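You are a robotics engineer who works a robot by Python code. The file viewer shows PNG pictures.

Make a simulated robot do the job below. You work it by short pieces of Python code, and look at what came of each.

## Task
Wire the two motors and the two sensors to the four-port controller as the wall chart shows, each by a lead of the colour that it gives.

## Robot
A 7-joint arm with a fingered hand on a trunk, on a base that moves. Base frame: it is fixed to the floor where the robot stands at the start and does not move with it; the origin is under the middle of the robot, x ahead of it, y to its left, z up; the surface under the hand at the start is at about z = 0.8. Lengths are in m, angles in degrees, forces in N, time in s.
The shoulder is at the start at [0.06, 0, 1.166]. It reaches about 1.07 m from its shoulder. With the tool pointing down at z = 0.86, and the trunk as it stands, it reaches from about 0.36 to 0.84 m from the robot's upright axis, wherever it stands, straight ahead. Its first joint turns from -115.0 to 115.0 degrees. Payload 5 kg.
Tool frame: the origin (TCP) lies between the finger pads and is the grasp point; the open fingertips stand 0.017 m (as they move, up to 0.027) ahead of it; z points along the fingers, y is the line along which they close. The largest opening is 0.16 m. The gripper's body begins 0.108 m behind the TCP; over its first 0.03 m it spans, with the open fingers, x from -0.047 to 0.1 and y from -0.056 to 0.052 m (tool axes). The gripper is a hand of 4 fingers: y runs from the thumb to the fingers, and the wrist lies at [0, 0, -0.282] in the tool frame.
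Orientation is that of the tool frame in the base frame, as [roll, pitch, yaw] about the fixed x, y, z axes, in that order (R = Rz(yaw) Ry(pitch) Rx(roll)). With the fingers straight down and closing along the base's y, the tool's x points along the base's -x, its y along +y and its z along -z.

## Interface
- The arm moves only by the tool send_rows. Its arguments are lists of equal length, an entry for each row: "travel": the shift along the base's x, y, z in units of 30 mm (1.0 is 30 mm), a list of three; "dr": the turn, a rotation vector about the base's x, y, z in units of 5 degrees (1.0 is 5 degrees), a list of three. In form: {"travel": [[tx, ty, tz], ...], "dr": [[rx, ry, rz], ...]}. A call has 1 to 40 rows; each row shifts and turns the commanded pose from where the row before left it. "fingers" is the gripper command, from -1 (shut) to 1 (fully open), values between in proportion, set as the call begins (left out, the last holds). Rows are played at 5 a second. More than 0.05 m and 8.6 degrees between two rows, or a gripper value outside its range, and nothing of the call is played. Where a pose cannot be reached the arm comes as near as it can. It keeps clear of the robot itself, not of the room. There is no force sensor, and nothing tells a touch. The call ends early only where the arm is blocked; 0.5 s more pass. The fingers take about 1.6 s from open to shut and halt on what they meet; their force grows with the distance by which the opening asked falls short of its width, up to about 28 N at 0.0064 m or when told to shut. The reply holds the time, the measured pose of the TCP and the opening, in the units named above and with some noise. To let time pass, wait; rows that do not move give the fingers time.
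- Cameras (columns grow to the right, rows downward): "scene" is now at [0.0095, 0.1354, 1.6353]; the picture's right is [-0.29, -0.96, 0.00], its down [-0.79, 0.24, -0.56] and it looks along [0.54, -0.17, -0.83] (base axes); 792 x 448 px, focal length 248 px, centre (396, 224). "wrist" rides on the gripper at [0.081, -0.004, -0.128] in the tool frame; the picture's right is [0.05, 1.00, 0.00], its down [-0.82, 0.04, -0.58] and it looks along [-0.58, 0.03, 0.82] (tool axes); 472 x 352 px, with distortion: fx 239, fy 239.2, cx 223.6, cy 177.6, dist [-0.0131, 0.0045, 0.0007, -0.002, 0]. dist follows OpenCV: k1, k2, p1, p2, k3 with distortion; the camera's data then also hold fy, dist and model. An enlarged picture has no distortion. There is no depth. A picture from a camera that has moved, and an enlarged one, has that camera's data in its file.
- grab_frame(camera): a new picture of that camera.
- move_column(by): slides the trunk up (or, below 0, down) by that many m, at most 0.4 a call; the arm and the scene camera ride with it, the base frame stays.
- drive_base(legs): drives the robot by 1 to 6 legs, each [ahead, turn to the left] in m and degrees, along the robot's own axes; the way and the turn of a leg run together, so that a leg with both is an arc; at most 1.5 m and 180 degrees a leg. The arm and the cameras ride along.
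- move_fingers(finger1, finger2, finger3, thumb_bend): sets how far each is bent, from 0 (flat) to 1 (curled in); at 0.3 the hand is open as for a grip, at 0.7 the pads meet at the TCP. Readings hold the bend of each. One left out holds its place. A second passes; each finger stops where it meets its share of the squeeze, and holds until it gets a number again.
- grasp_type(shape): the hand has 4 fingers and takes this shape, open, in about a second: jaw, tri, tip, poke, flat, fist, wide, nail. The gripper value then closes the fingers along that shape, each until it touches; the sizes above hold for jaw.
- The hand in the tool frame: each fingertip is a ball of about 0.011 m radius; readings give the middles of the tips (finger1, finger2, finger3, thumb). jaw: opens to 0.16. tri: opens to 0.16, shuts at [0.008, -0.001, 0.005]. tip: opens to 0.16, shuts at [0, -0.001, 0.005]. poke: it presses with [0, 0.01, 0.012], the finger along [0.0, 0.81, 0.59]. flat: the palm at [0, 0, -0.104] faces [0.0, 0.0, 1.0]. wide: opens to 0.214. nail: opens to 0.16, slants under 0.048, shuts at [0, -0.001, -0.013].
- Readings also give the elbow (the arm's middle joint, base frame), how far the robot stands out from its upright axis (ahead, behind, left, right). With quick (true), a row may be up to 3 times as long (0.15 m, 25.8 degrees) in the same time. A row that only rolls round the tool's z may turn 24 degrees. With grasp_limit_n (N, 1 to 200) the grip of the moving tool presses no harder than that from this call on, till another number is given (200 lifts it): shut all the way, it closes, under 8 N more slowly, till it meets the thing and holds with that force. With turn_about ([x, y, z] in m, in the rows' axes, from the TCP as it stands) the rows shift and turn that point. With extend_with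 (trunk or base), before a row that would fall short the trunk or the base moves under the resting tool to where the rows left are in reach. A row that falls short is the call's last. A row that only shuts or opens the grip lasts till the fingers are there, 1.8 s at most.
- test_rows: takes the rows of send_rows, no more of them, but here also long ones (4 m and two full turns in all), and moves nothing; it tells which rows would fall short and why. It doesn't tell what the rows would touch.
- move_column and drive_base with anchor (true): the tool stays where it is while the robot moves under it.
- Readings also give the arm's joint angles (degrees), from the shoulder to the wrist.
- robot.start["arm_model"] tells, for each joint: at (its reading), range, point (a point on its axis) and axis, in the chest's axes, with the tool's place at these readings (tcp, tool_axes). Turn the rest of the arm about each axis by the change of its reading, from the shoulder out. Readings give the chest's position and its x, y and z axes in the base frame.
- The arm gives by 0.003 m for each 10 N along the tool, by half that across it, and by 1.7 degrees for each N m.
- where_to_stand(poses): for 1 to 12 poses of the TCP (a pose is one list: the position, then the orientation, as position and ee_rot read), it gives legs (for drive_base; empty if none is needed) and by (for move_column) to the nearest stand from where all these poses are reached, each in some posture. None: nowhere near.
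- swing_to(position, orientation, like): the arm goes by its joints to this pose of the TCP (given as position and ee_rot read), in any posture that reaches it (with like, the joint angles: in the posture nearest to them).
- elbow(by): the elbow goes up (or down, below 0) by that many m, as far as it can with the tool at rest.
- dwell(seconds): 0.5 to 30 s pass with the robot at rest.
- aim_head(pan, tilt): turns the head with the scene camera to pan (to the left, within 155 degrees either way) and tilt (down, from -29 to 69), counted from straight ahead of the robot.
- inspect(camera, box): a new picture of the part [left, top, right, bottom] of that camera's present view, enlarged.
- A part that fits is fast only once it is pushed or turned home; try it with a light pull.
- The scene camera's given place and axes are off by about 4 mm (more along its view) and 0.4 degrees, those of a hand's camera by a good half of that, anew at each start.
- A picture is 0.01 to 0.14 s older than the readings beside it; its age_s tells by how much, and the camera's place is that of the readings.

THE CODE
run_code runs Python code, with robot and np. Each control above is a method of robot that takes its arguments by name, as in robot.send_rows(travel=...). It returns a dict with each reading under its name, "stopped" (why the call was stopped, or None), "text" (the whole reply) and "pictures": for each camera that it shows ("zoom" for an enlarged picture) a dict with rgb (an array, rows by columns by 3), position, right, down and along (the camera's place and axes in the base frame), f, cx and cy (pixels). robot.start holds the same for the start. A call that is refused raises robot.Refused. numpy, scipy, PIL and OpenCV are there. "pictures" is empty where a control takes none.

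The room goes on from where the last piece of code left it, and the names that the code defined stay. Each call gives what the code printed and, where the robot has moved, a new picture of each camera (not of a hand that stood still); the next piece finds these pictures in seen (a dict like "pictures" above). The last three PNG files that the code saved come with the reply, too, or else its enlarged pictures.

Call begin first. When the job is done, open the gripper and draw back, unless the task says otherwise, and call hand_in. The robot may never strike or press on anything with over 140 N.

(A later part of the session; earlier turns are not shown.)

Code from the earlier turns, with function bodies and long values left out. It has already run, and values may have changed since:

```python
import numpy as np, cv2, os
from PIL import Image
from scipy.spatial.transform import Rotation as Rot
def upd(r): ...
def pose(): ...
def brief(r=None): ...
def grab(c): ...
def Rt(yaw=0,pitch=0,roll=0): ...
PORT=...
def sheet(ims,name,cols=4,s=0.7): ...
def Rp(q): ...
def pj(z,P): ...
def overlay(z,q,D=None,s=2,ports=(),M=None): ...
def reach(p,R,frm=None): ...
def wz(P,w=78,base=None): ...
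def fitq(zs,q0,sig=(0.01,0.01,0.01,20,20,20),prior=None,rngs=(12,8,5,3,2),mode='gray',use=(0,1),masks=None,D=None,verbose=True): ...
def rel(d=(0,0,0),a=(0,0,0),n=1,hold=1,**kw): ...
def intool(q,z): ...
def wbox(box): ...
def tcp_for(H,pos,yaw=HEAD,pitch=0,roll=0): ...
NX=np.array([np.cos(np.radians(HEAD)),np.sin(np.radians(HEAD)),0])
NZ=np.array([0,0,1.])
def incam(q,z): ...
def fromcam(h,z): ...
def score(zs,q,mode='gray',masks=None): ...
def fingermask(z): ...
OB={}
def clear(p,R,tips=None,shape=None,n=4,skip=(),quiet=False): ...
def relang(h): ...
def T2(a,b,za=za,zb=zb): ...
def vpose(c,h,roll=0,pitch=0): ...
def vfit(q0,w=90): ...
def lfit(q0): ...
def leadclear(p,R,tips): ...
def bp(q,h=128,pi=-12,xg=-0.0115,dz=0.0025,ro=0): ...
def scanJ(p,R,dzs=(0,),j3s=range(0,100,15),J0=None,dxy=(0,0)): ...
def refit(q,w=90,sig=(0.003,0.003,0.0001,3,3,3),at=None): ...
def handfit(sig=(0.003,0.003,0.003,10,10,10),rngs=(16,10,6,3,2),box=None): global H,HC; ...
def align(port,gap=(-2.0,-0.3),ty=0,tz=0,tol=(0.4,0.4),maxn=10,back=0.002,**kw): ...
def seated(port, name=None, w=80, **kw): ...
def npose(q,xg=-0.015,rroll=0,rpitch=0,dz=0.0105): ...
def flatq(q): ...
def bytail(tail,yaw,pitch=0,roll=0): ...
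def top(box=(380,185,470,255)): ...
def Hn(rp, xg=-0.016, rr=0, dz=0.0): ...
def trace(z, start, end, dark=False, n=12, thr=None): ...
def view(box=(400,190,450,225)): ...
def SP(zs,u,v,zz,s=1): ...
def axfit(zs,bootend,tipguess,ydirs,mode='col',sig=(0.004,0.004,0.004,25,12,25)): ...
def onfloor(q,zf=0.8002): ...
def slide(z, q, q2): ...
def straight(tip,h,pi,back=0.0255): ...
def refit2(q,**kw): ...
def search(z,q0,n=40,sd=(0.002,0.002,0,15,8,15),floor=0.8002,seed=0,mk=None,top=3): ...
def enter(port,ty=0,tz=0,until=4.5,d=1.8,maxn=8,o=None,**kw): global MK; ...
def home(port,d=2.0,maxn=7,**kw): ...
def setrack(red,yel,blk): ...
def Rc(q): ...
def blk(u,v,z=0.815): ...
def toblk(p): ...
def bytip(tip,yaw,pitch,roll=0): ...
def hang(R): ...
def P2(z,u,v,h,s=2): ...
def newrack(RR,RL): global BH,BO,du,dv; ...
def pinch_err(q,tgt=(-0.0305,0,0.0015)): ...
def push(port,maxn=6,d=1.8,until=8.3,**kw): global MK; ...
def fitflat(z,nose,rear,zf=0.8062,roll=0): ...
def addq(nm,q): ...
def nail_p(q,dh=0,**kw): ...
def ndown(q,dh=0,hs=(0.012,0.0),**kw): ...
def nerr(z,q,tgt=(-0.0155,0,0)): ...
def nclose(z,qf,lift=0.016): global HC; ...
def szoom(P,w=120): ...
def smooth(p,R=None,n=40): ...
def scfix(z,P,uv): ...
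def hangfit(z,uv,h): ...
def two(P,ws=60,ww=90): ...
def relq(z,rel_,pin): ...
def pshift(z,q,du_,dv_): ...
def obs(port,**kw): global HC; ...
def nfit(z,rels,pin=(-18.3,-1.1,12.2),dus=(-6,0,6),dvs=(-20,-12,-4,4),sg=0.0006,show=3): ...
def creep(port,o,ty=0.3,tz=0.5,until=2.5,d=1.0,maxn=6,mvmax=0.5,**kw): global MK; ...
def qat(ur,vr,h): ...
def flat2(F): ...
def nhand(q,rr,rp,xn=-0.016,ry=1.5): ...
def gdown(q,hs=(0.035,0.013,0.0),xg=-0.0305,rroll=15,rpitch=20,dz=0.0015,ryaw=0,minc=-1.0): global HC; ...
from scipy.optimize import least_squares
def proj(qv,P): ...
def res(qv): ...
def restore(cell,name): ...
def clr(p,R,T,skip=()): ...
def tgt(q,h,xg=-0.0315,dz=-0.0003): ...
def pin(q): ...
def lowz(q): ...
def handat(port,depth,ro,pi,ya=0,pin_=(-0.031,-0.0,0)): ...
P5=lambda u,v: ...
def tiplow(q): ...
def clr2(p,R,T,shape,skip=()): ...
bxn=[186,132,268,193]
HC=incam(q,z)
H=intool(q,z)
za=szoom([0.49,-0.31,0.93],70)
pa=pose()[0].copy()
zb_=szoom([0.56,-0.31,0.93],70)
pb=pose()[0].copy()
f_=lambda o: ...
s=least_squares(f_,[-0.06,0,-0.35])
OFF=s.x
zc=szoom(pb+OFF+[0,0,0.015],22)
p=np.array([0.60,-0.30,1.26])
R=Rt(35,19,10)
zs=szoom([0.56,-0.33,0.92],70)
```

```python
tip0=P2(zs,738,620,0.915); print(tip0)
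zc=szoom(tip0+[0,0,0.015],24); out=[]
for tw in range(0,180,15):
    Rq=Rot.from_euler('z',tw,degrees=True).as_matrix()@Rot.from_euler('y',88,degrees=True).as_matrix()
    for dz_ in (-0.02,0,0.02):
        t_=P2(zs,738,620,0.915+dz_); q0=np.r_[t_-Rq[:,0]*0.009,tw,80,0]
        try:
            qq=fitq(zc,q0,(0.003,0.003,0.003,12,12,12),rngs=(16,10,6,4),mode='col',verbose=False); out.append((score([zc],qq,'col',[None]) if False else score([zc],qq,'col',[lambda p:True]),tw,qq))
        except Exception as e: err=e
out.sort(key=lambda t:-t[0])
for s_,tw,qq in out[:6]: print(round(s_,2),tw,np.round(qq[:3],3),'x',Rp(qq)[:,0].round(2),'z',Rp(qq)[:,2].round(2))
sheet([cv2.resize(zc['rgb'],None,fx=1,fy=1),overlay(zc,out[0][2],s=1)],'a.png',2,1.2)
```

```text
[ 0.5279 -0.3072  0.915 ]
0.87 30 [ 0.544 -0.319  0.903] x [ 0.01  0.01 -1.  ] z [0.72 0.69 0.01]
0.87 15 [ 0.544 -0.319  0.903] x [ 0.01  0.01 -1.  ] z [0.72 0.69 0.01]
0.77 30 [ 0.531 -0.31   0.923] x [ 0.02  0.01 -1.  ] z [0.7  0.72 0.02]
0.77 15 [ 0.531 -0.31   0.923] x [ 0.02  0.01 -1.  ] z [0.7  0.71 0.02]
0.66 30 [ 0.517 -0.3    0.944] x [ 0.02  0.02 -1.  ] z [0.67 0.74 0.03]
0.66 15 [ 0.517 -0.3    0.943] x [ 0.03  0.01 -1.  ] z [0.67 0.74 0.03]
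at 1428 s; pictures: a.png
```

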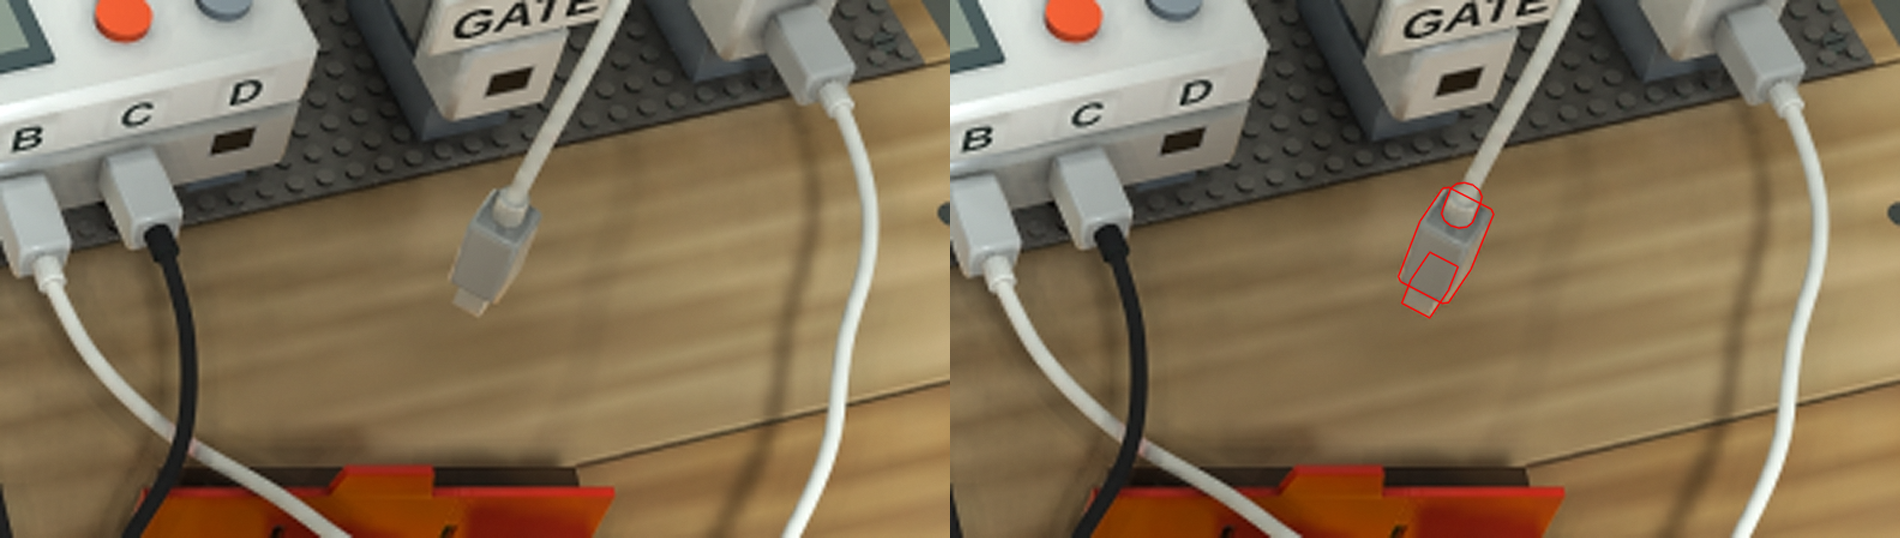

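```python
smooth(np.array([0.648,-0.325,1.26]),Rt(12,19,10),n=30)
upd(robot.move_column(by=-0.06)); upd(robot.dwell(seconds=4)); brief()
zs=szoom([0.60,-0.32,0.84],60); Image.fromarray(zs['rgb']).resize((1584,896),Image.BICUBIC).save('a.png'); print(pj(zs,[PORT['D']])*2)
```

```text
t 1434.0 pos [0.6497, -0.3241, 1.2615] rot [170.0, 18.9, -168.2] w 0.1308 stop None J [69.1, 55.3, 79.9, 71.2, -67.0, 91.5, -132.9] elbow [0.1795, -0.351, 1.4785]
t 1439.3 pos [0.6502, -0.3255, 1.201] rot [169.9, 19.1, -168.3] w 0.1308 stop None J [69.2, 55.9, 80.4, 71.4, -67.8, 91.5, -132.5] elbow [0.1812, -0.3541, 1.4225]
[[652.1086 297.5137]]
at 1439 s; pictures: scene, wrist, a.png
```

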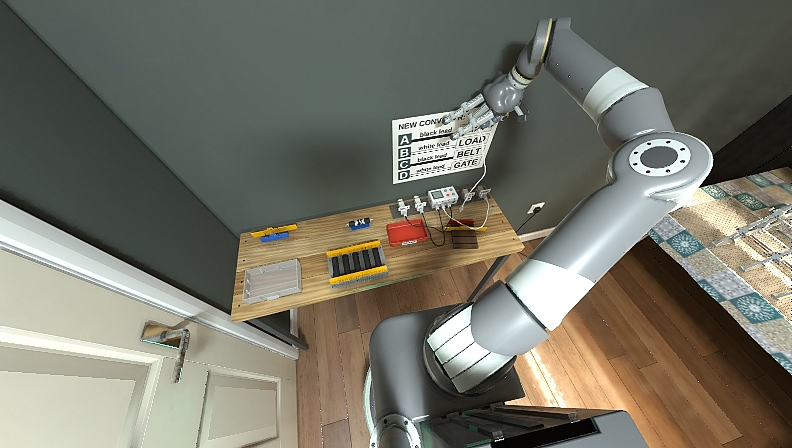

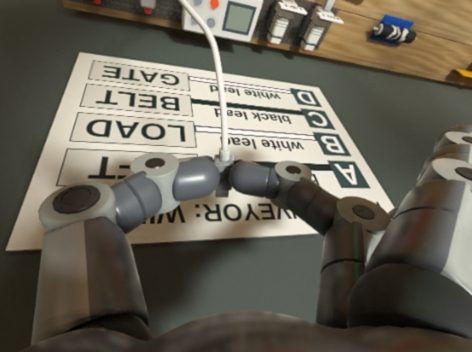

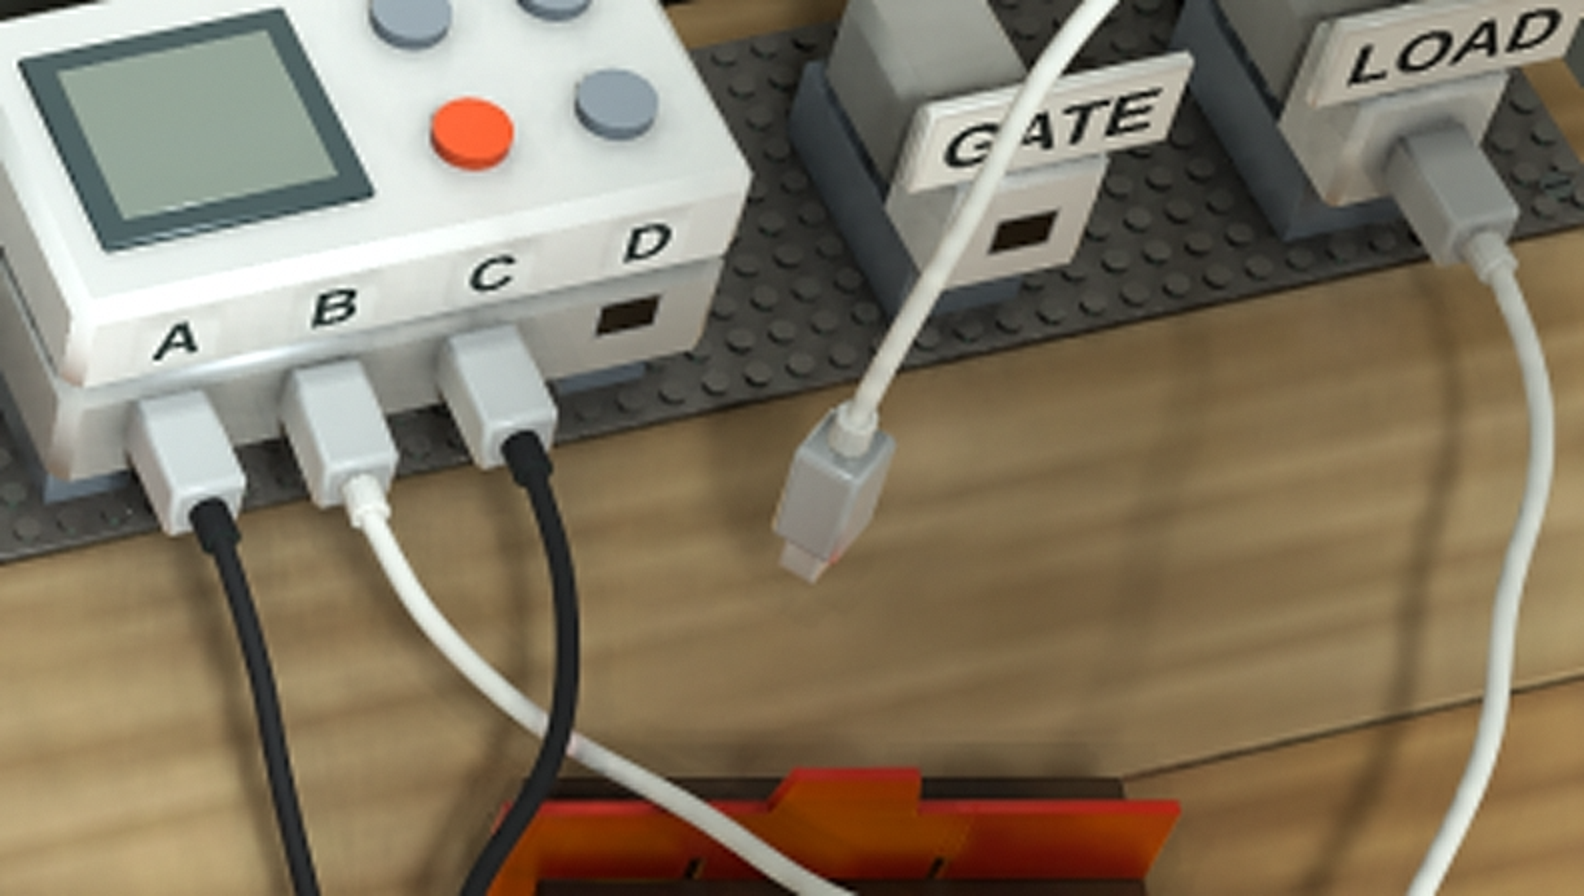

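```python
for zz in (0.815,0.83,0.845): print(P2(zs,828,555,zz))
ims=[]
for k in range(3):
    upd(robot.move_column(by=-0.012)); upd(robot.dwell(seconds=1)); zs=szoom([0.595,-0.33,0.815],36); ims.append(zs['rgb']); print(pose()[0],pj(zs,[PORT['D']]))
sheet(ims,'a.png',3,0.8)
```

```text
[ 0.5977 -0.3311  0.815 ]
[ 0.5871 -0.324   0.83  ]
[ 0.5765 -0.3168  0.845 ]
[ 0.6497 -0.3251  1.1892] [[285.6858  61.5963]]
[ 0.6483 -0.3252  1.1775] [[294.5283  55.9466]]
[ 0.6489 -0.3242  1.1654] [[288.2718  55.2758]]
at 1445 s; pictures: scene, wrist, a.png
```

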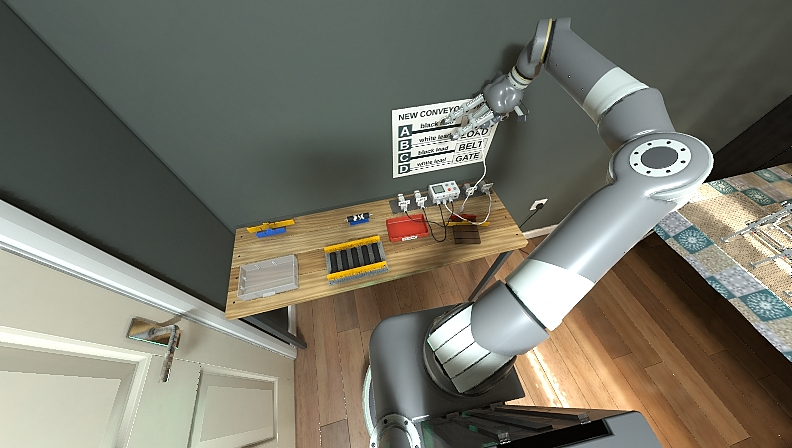

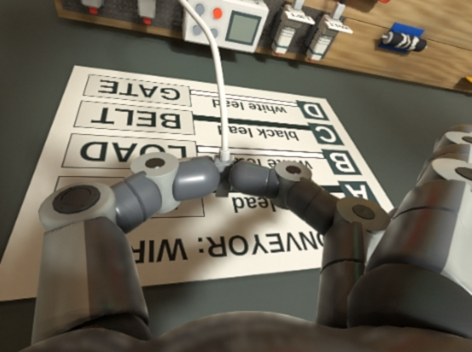

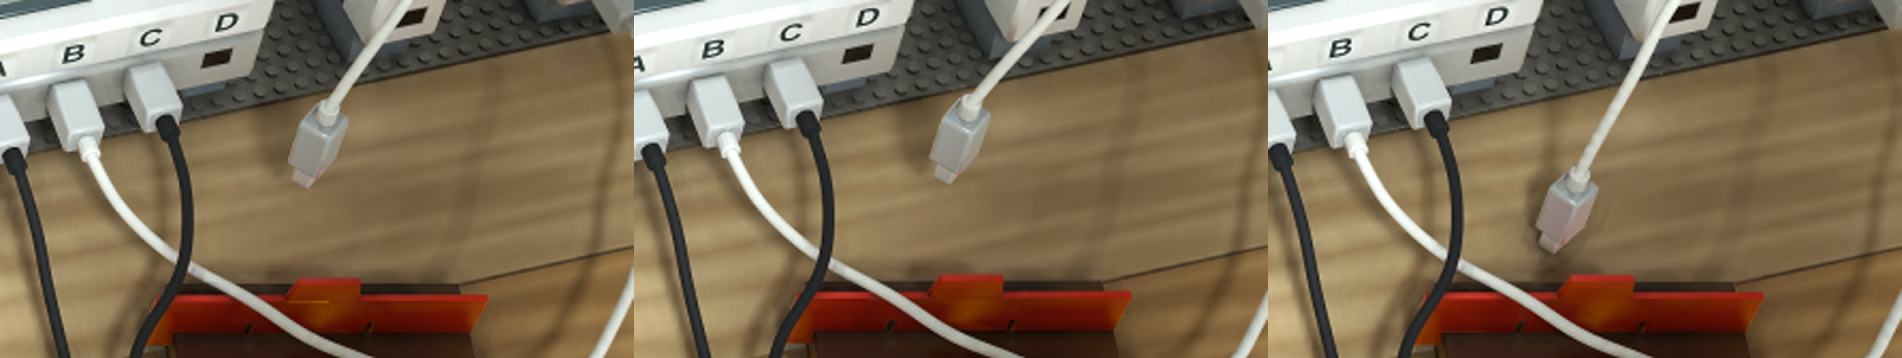

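```python
ims=[]
for k in range(3):
    upd(robot.dwell(seconds=0.7)); zs=szoom([0.58,-0.33,0.83],50); ims.append(zs['rgb'])
sheet(ims,'a.png',3,0.8); print(pj(zs,[PORT['D']])); Image.fromarray(szoom([0.6,-0.33,1.0],220)['rgb']).resize((1188,672)).save('b.png')
```

```text
[[257.641   49.0575]]
at 1448 s; pictures: scene, wrist, a.png, b.png
```

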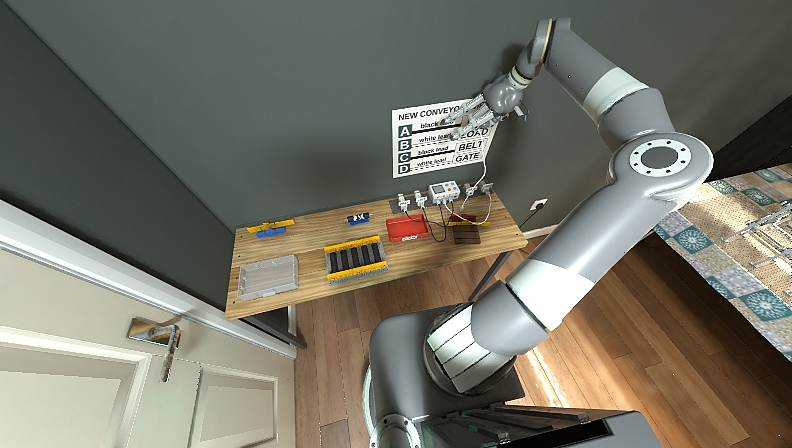

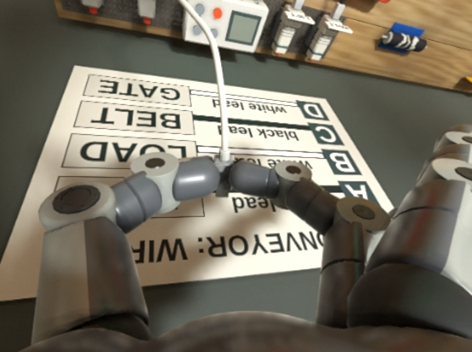

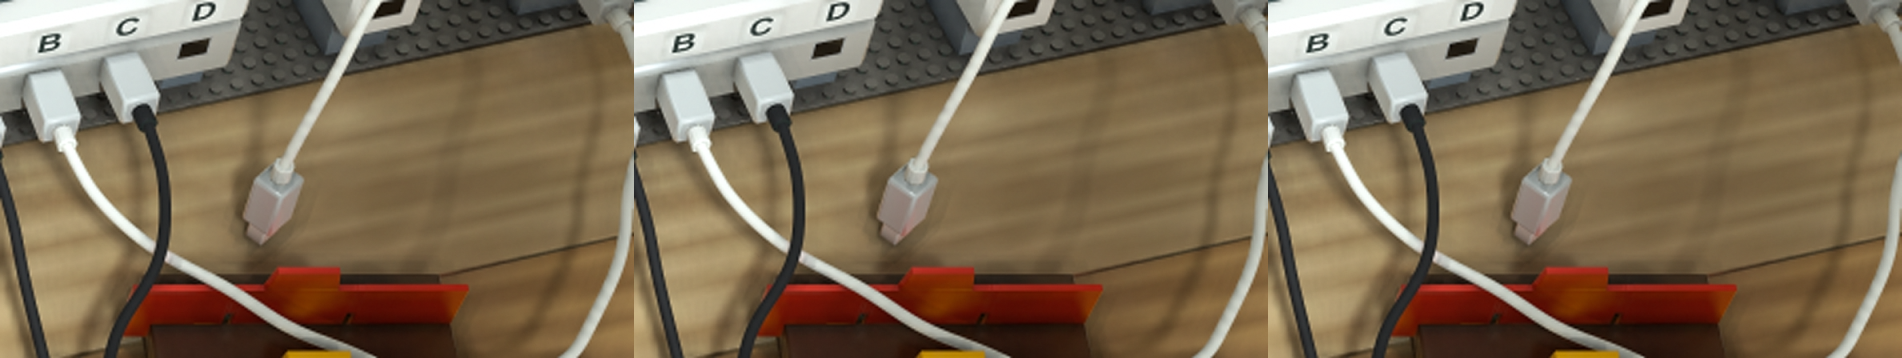

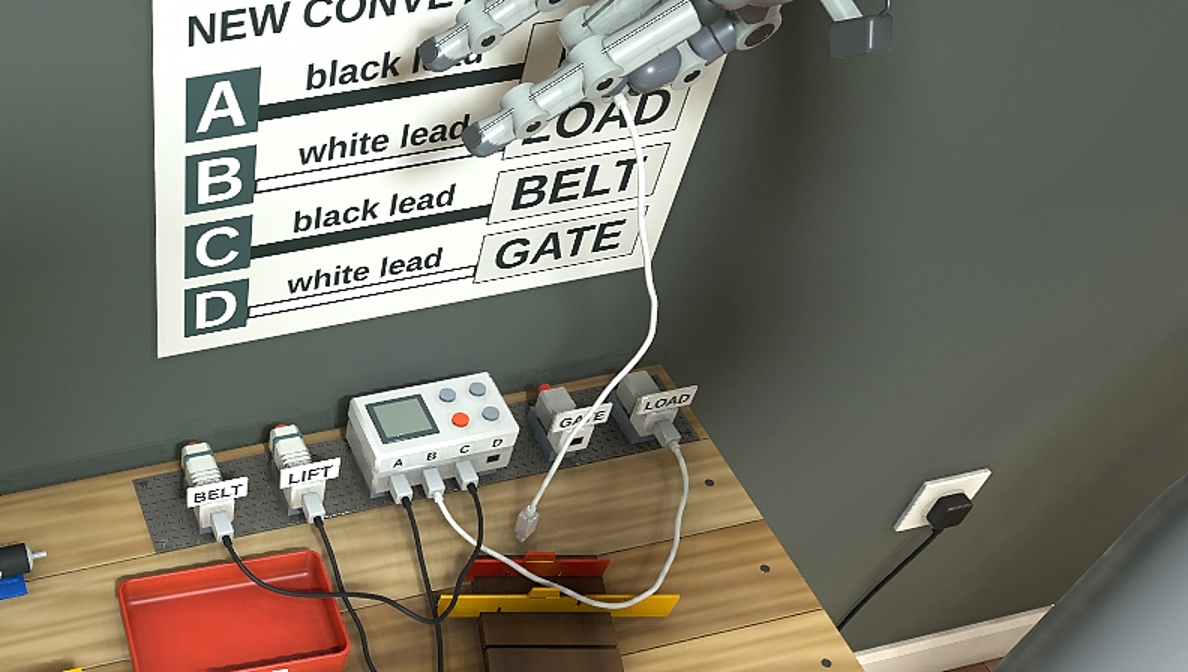

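```python
print(P2(zs,322+15,300-10,0.80,s=1))
p0=pose()[0]; clear(p0+[0.032,-0.008,0],pose()[1])
smooth(p0+[0.0,0,0.006],n=5); smooth(p0+[0.032,-0.008,0.006],n=30); upd(robot.dwell(seconds=1)); smooth(p0+[0.032,-0.008,-0.004],n=10); upd(robot.dwell(seconds=1))
zs=szoom([0.59,-0.33,0.82],50); Image.fromarray(zs['rgb']).resize((1584,896),Image.BICUBIC).save('a.png'); print(pj(zs,[PORT['D']])*2)
```

```text
[ 0.5825 -0.3208  0.8   ]
[(47.6, 'wall', 'thumbdrum1'), (288.7, 'GATElab', 'thumbdrum1'), (292.7, 'ctrl', 'thumbnail'), (293.8, 'LOADlab', 'thumbdrum1')]
t 1448.7 pos [0.6489, -0.3245, 1.1701] rot [169.9, 18.9, -168.3] w 0.1308 stop None J [69.0, 55.6, 80.5, 70.8, -67.8, 92.3, -133.0] elbow [0.1796, -0.3531, 1.3875]
t 1454.8 pos [0.6812, -0.333, 1.1726] rot [169.9, 18.9, -168.3] w 0.1308 stop None J [62.2, 57.1, 76.7, 61.4, -69.1, 95.7, -136.9] elbow [0.2178, -0.3391, 1.3779]
t 1458.1 pos [0.6811, -0.3325, 1.1613] rot [169.9, 18.9, -168.3] w 0.1308 stop None J [62.6, 57.7, 76.6, 62.8, -68.8, 94.0, -135.9] elbow [0.2152, -0.3437, 1.3731]
[[553.5187 122.0934]]
at 1459 s; pictures: scene, wrist, a.png
```

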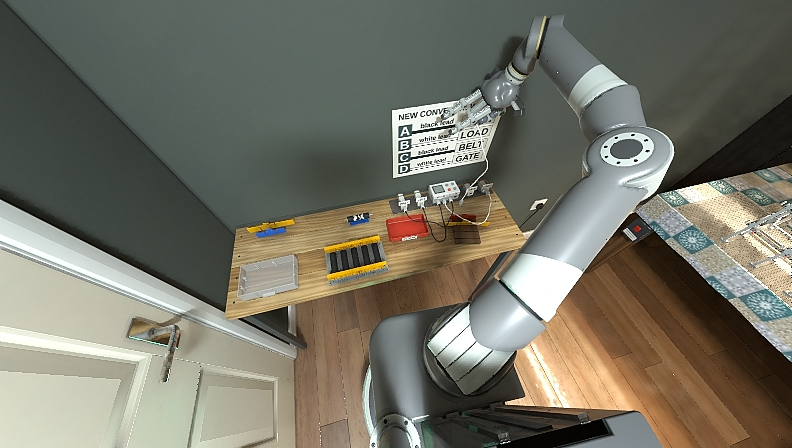

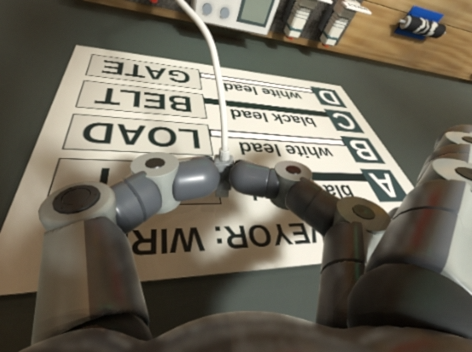

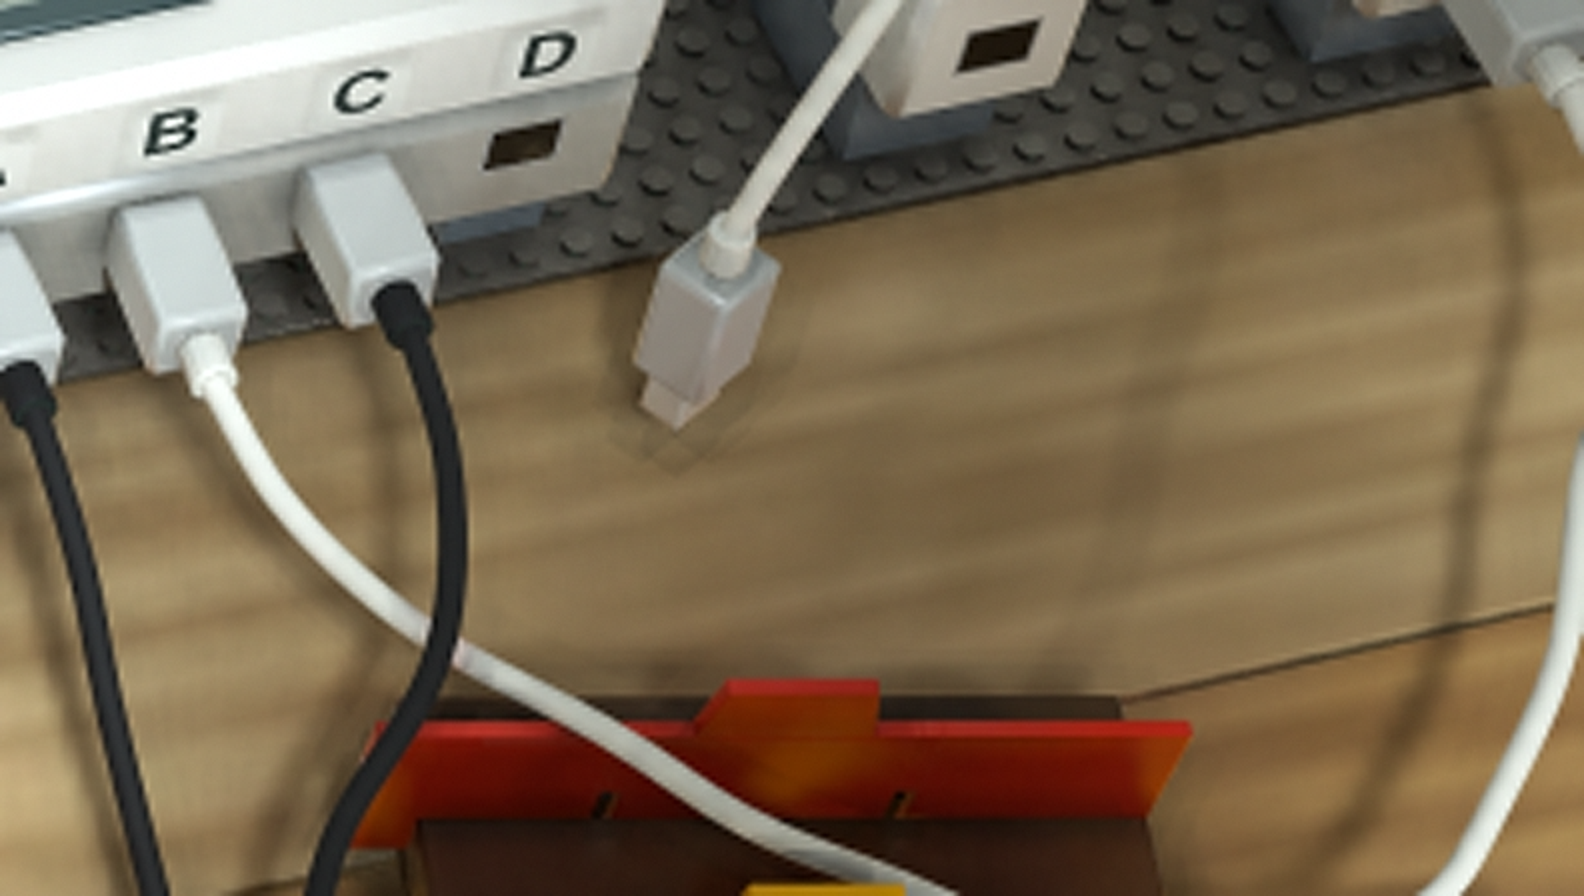

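```python
print(P2(zs,711,383,0.80)); ims=[]
smooth(np.array([0.625,-0.345,1.148]),n=16); ims.append(szoom([0.58,-0.33,0.84],70)['rgb'])
smooth(np.array([0.575,-0.355,1.115]),n=16); ims.append(szoom([0.58,-0.33,0.84],70)['rgb'])
sheet(ims,'a.png',2,1.2)
```

```text
[ 0.6187 -0.3339  0.8   ]
t 1462.6 pos [0.6254, -0.3427, 1.1483] rot [169.9, 19.0, -168.3] w 0.1308 stop None J [74.0, 56.3, 81.0, 75.7, -66.8, 89.2, -133.1] elbow [0.1558, -0.3665, 1.3871]
t 1466.2 pos [0.5762, -0.3564, 1.1162] rot [169.9, 19.0, -168.3] w 0.1308 stop None J [83.5, 57.1, 83.5, 86.5, -66.2, 83.8, -131.3] elbow [0.1061, -0.3843, 1.3793]
at 1466 s; pictures: scene, wrist, a.png
```

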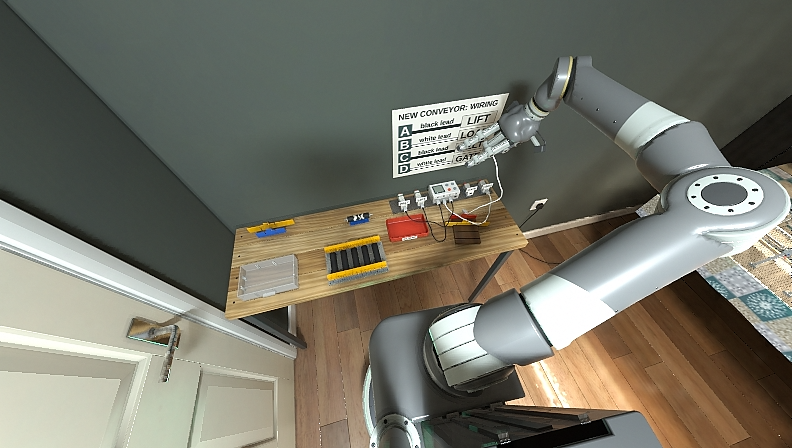

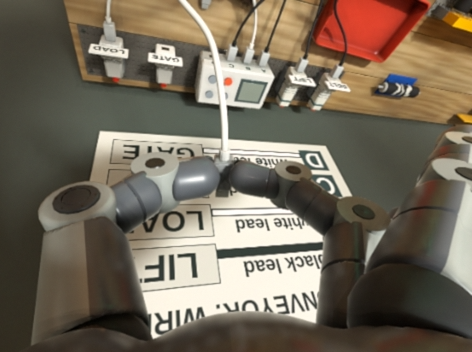

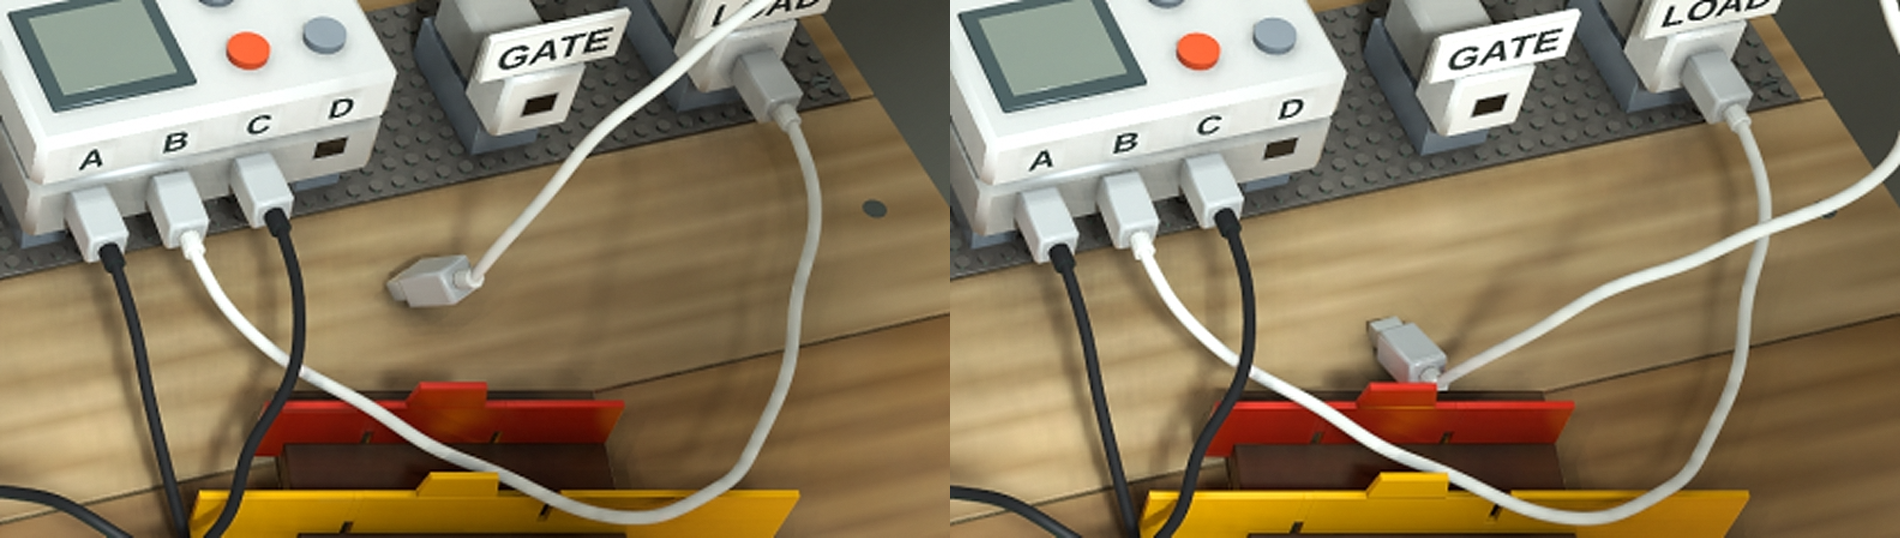

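```python
ims=[]
smooth(np.array([0.585,-0.335,1.10]),Rt(-5,19,10),n=12); upd(robot.move_column(by=-0.06)); ims.append(szoom([0.53,-0.34,0.87],110)['rgb'])
upd(robot.move_column(by=-0.05)); ims.append(szoom([0.53,-0.34,0.87],110)['rgb']); brief()
sheet(ims,'a.png',2,1.2)
```

```text
t 1468.7 pos [0.5837, -0.3343, 1.0999] rot [169.9, 18.7, 175.3] w 0.1308 stop None J [84.4, 54.3, 83.0, 94.6, -66.8, 72.8, -105.3] elbow [0.0986, -0.3749, 1.395]
t 1471.3 pos [0.5834, -0.3351, 0.9895] rot [169.8, 18.8, 175.3] w 0.1308 stop None J [84.6, 54.5, 83.3, 94.7, -67.1, 72.9, -105.2] elbow [0.097, -0.3764, 1.2859]
at 1471 s; pictures: scene, wrist, a.png
```

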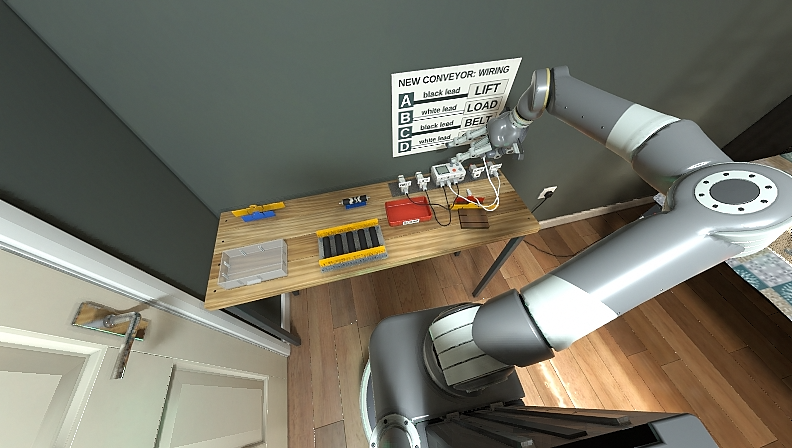

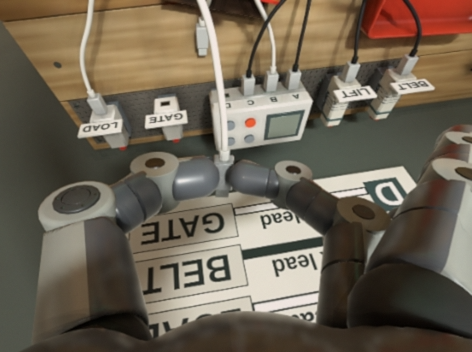

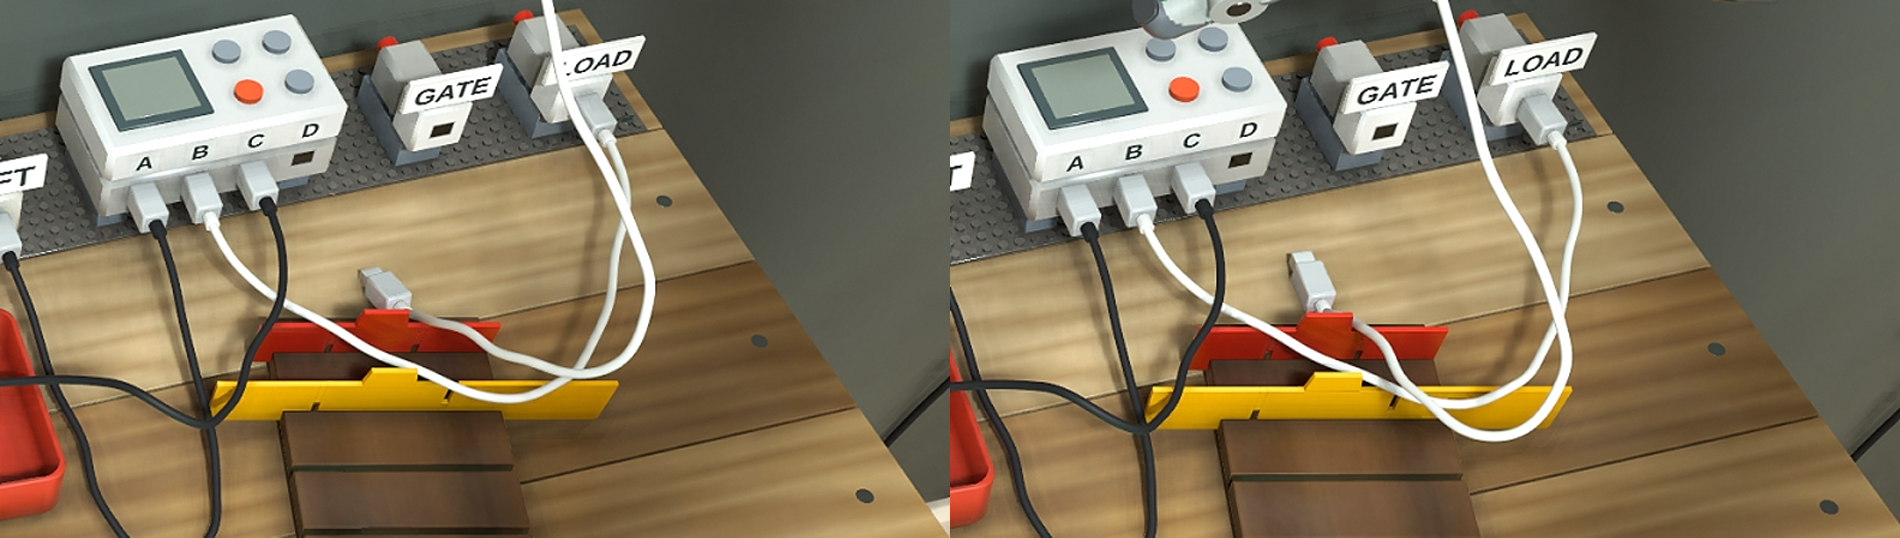

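```python
del OB['W2b']
upd(robot.move_column(by=-0.05))
p,R=tcp_for(H,PORT['GATE']-NX*0.022+NZ*0.04,roll=1.5); print(p,hang(R)); clear(p,R)
smooth(p,R,n=20); rel()
z=wbox(bxn); q=fitq(z,fromcam(HC,z),(0.001,0.001,0.001,3,3,3),masks=[fingermask(z)],rngs=(8,5,3,2),mode='col'); print(score([z],q,'col',[fingermask(z)]),relang(intool(q,z)))
sheet([overlay(z,q,s=1),szoom([0.53,-0.34,0.84],110)['rgb']],'a.png',2,1.2)
```

```text
[ 0.6071 -0.3818  0.8763] [ 3.2 18.7 11.3]
[(30.0, 'LOADlab', 'thumbdrum1'), (32.8, 'GATElab', 'thumbdrum1'), (40.2, 'LOAD', 'thumbdrum1'), (41.1, 'GATE', 'thumb0')]
t 1477.0 pos [0.6061, -0.3797, 0.8759] rot [169.1, 18.8, -176.9] w 0.1308 stop None J [79.6, 63.2, 77.5, 85.2, -69.3, 74.8, -120.4] elbow [0.1254, -0.4044, 1.1774]
q [ 0.6233 -0.3817  0.8724] [-0.4  2.8  5.7] n 46 med 0.3 sd [0.56 0.18 0.4 ] [0.4 0.5 1.3]
0.5312899585920297 [ 4.4  7.4 20.6]
at 1478 s; pictures: scene, wrist, a.png
```

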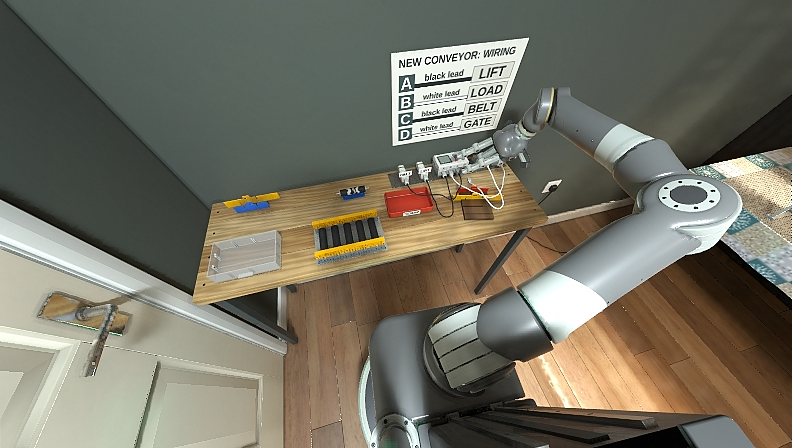

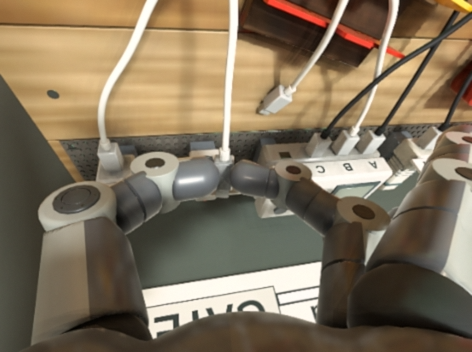

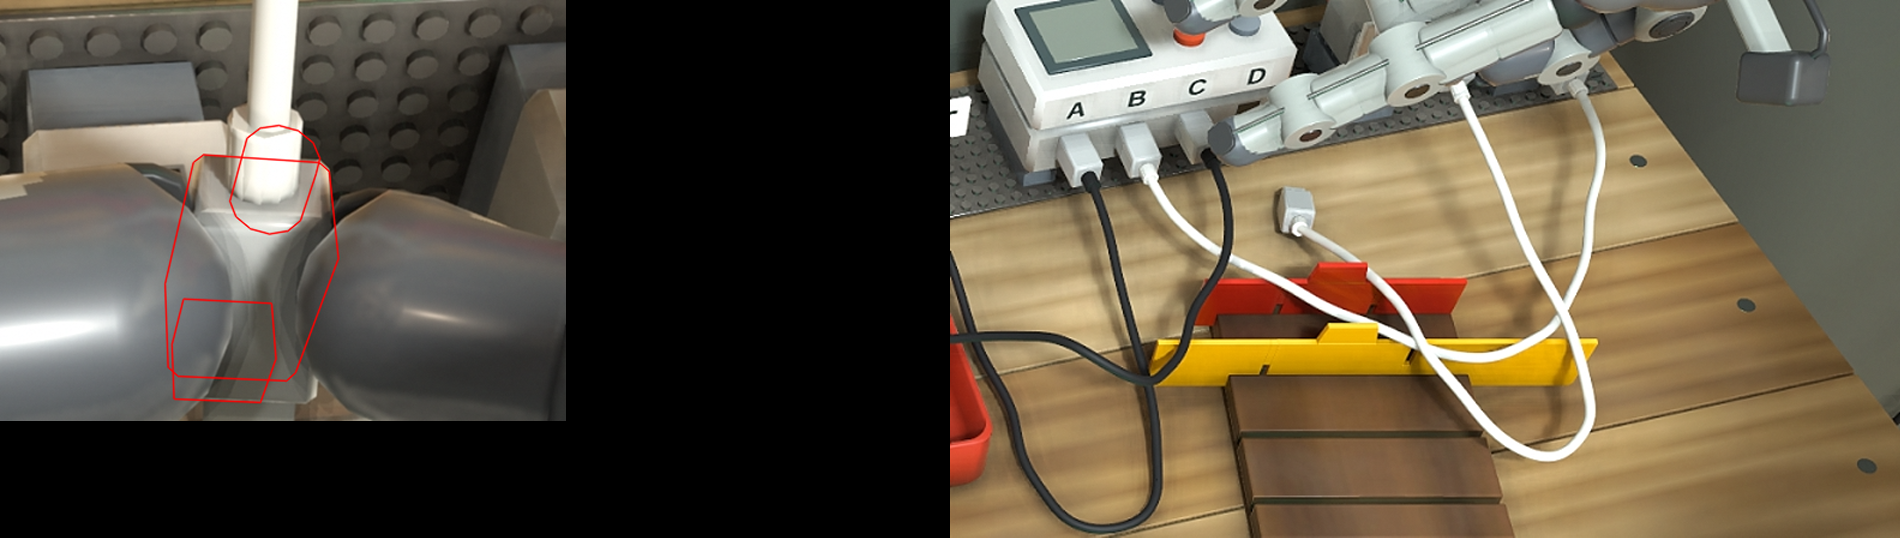

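```python
bxn=[182,134,270,200]
z=wbox(bxn); q=nfit(z,[(r_,0,p_) for r_ in (3,9) for p_ in (-5,2,9)],pin=(-18.5,-1.5,12),dus=(-6,0,6),dvs=(-20,-10,0,10),sg=0.001); nerr(z,q); print(q)
Image.fromarray(overlay(z,q,s=2)).save('a.png')
```

```text
0.86 [-0.2 -0.1  1.7] [-17.1   0.1  15.3] 0.1664
0.83 [0.6 0.  1.7] [-17.1  -0.1  15.3] 0.1664
0.67 [0.3 0.  9.2] [-19.   -0.   12.3] 0.166
nail line in plug [-16.4   1.5   3.7] plug z 0.8775
[  0.6225  -0.3803   0.8777   3.5352 -17.1226  10.9985]
at 1478 s; pictures: a.png
```

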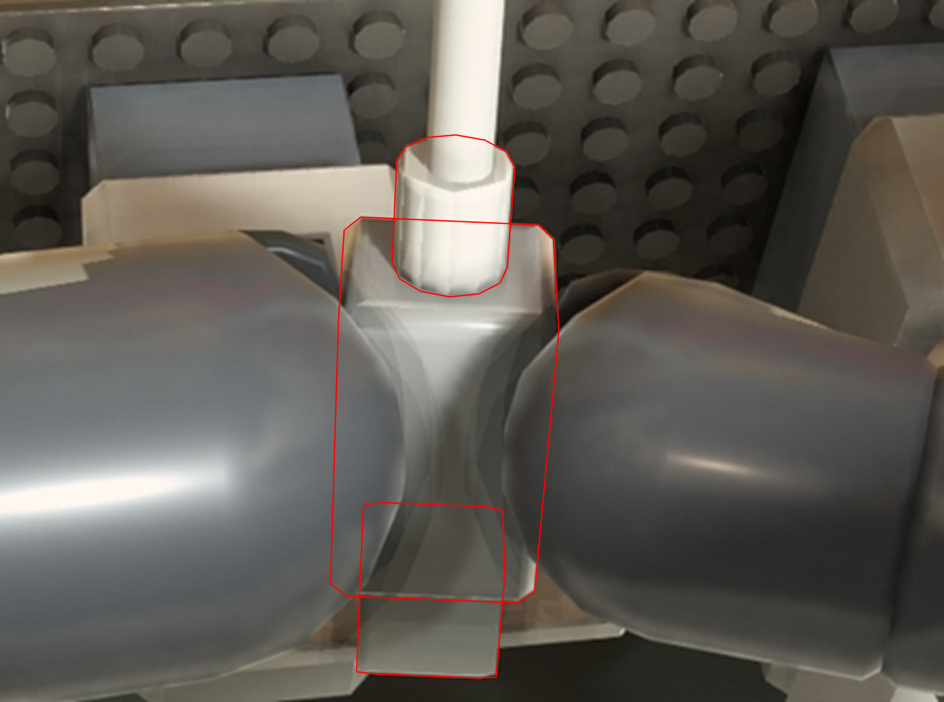

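```python
HC=incam(q,z); H=intool(q,z)
base=grab('wrist'); zb=wz([0.595,-0.325,0.812],80,base); zw=wz([0.54,-0.36,0.83],230,base)
sheet([cv2.resize(zb['rgb'],None,fx=2,fy=2),cv2.resize(zw['rgb'],None,fx=2,fy=2)],'a.png',2,1.0)
zs=szoom([0.53,-0.36,0.83],75); Image.fromarray(zs['rgb']).resize((1584,896),Image.BICUBIC).save('b.png'); print(pj(zs,[PORT['C']-NX*0.029,blk(123,-3,0.836),blk(123,108,0.836),blk(89,-55,0.836)])*2)
```

```text
[[ 210.6433  151.6387]
 [ 841.4627  414.7266]
 [ 184.9488  415.4044]
 [1201.4169  564.8106]]
at 1478 s; pictures: a.png, b.png
```

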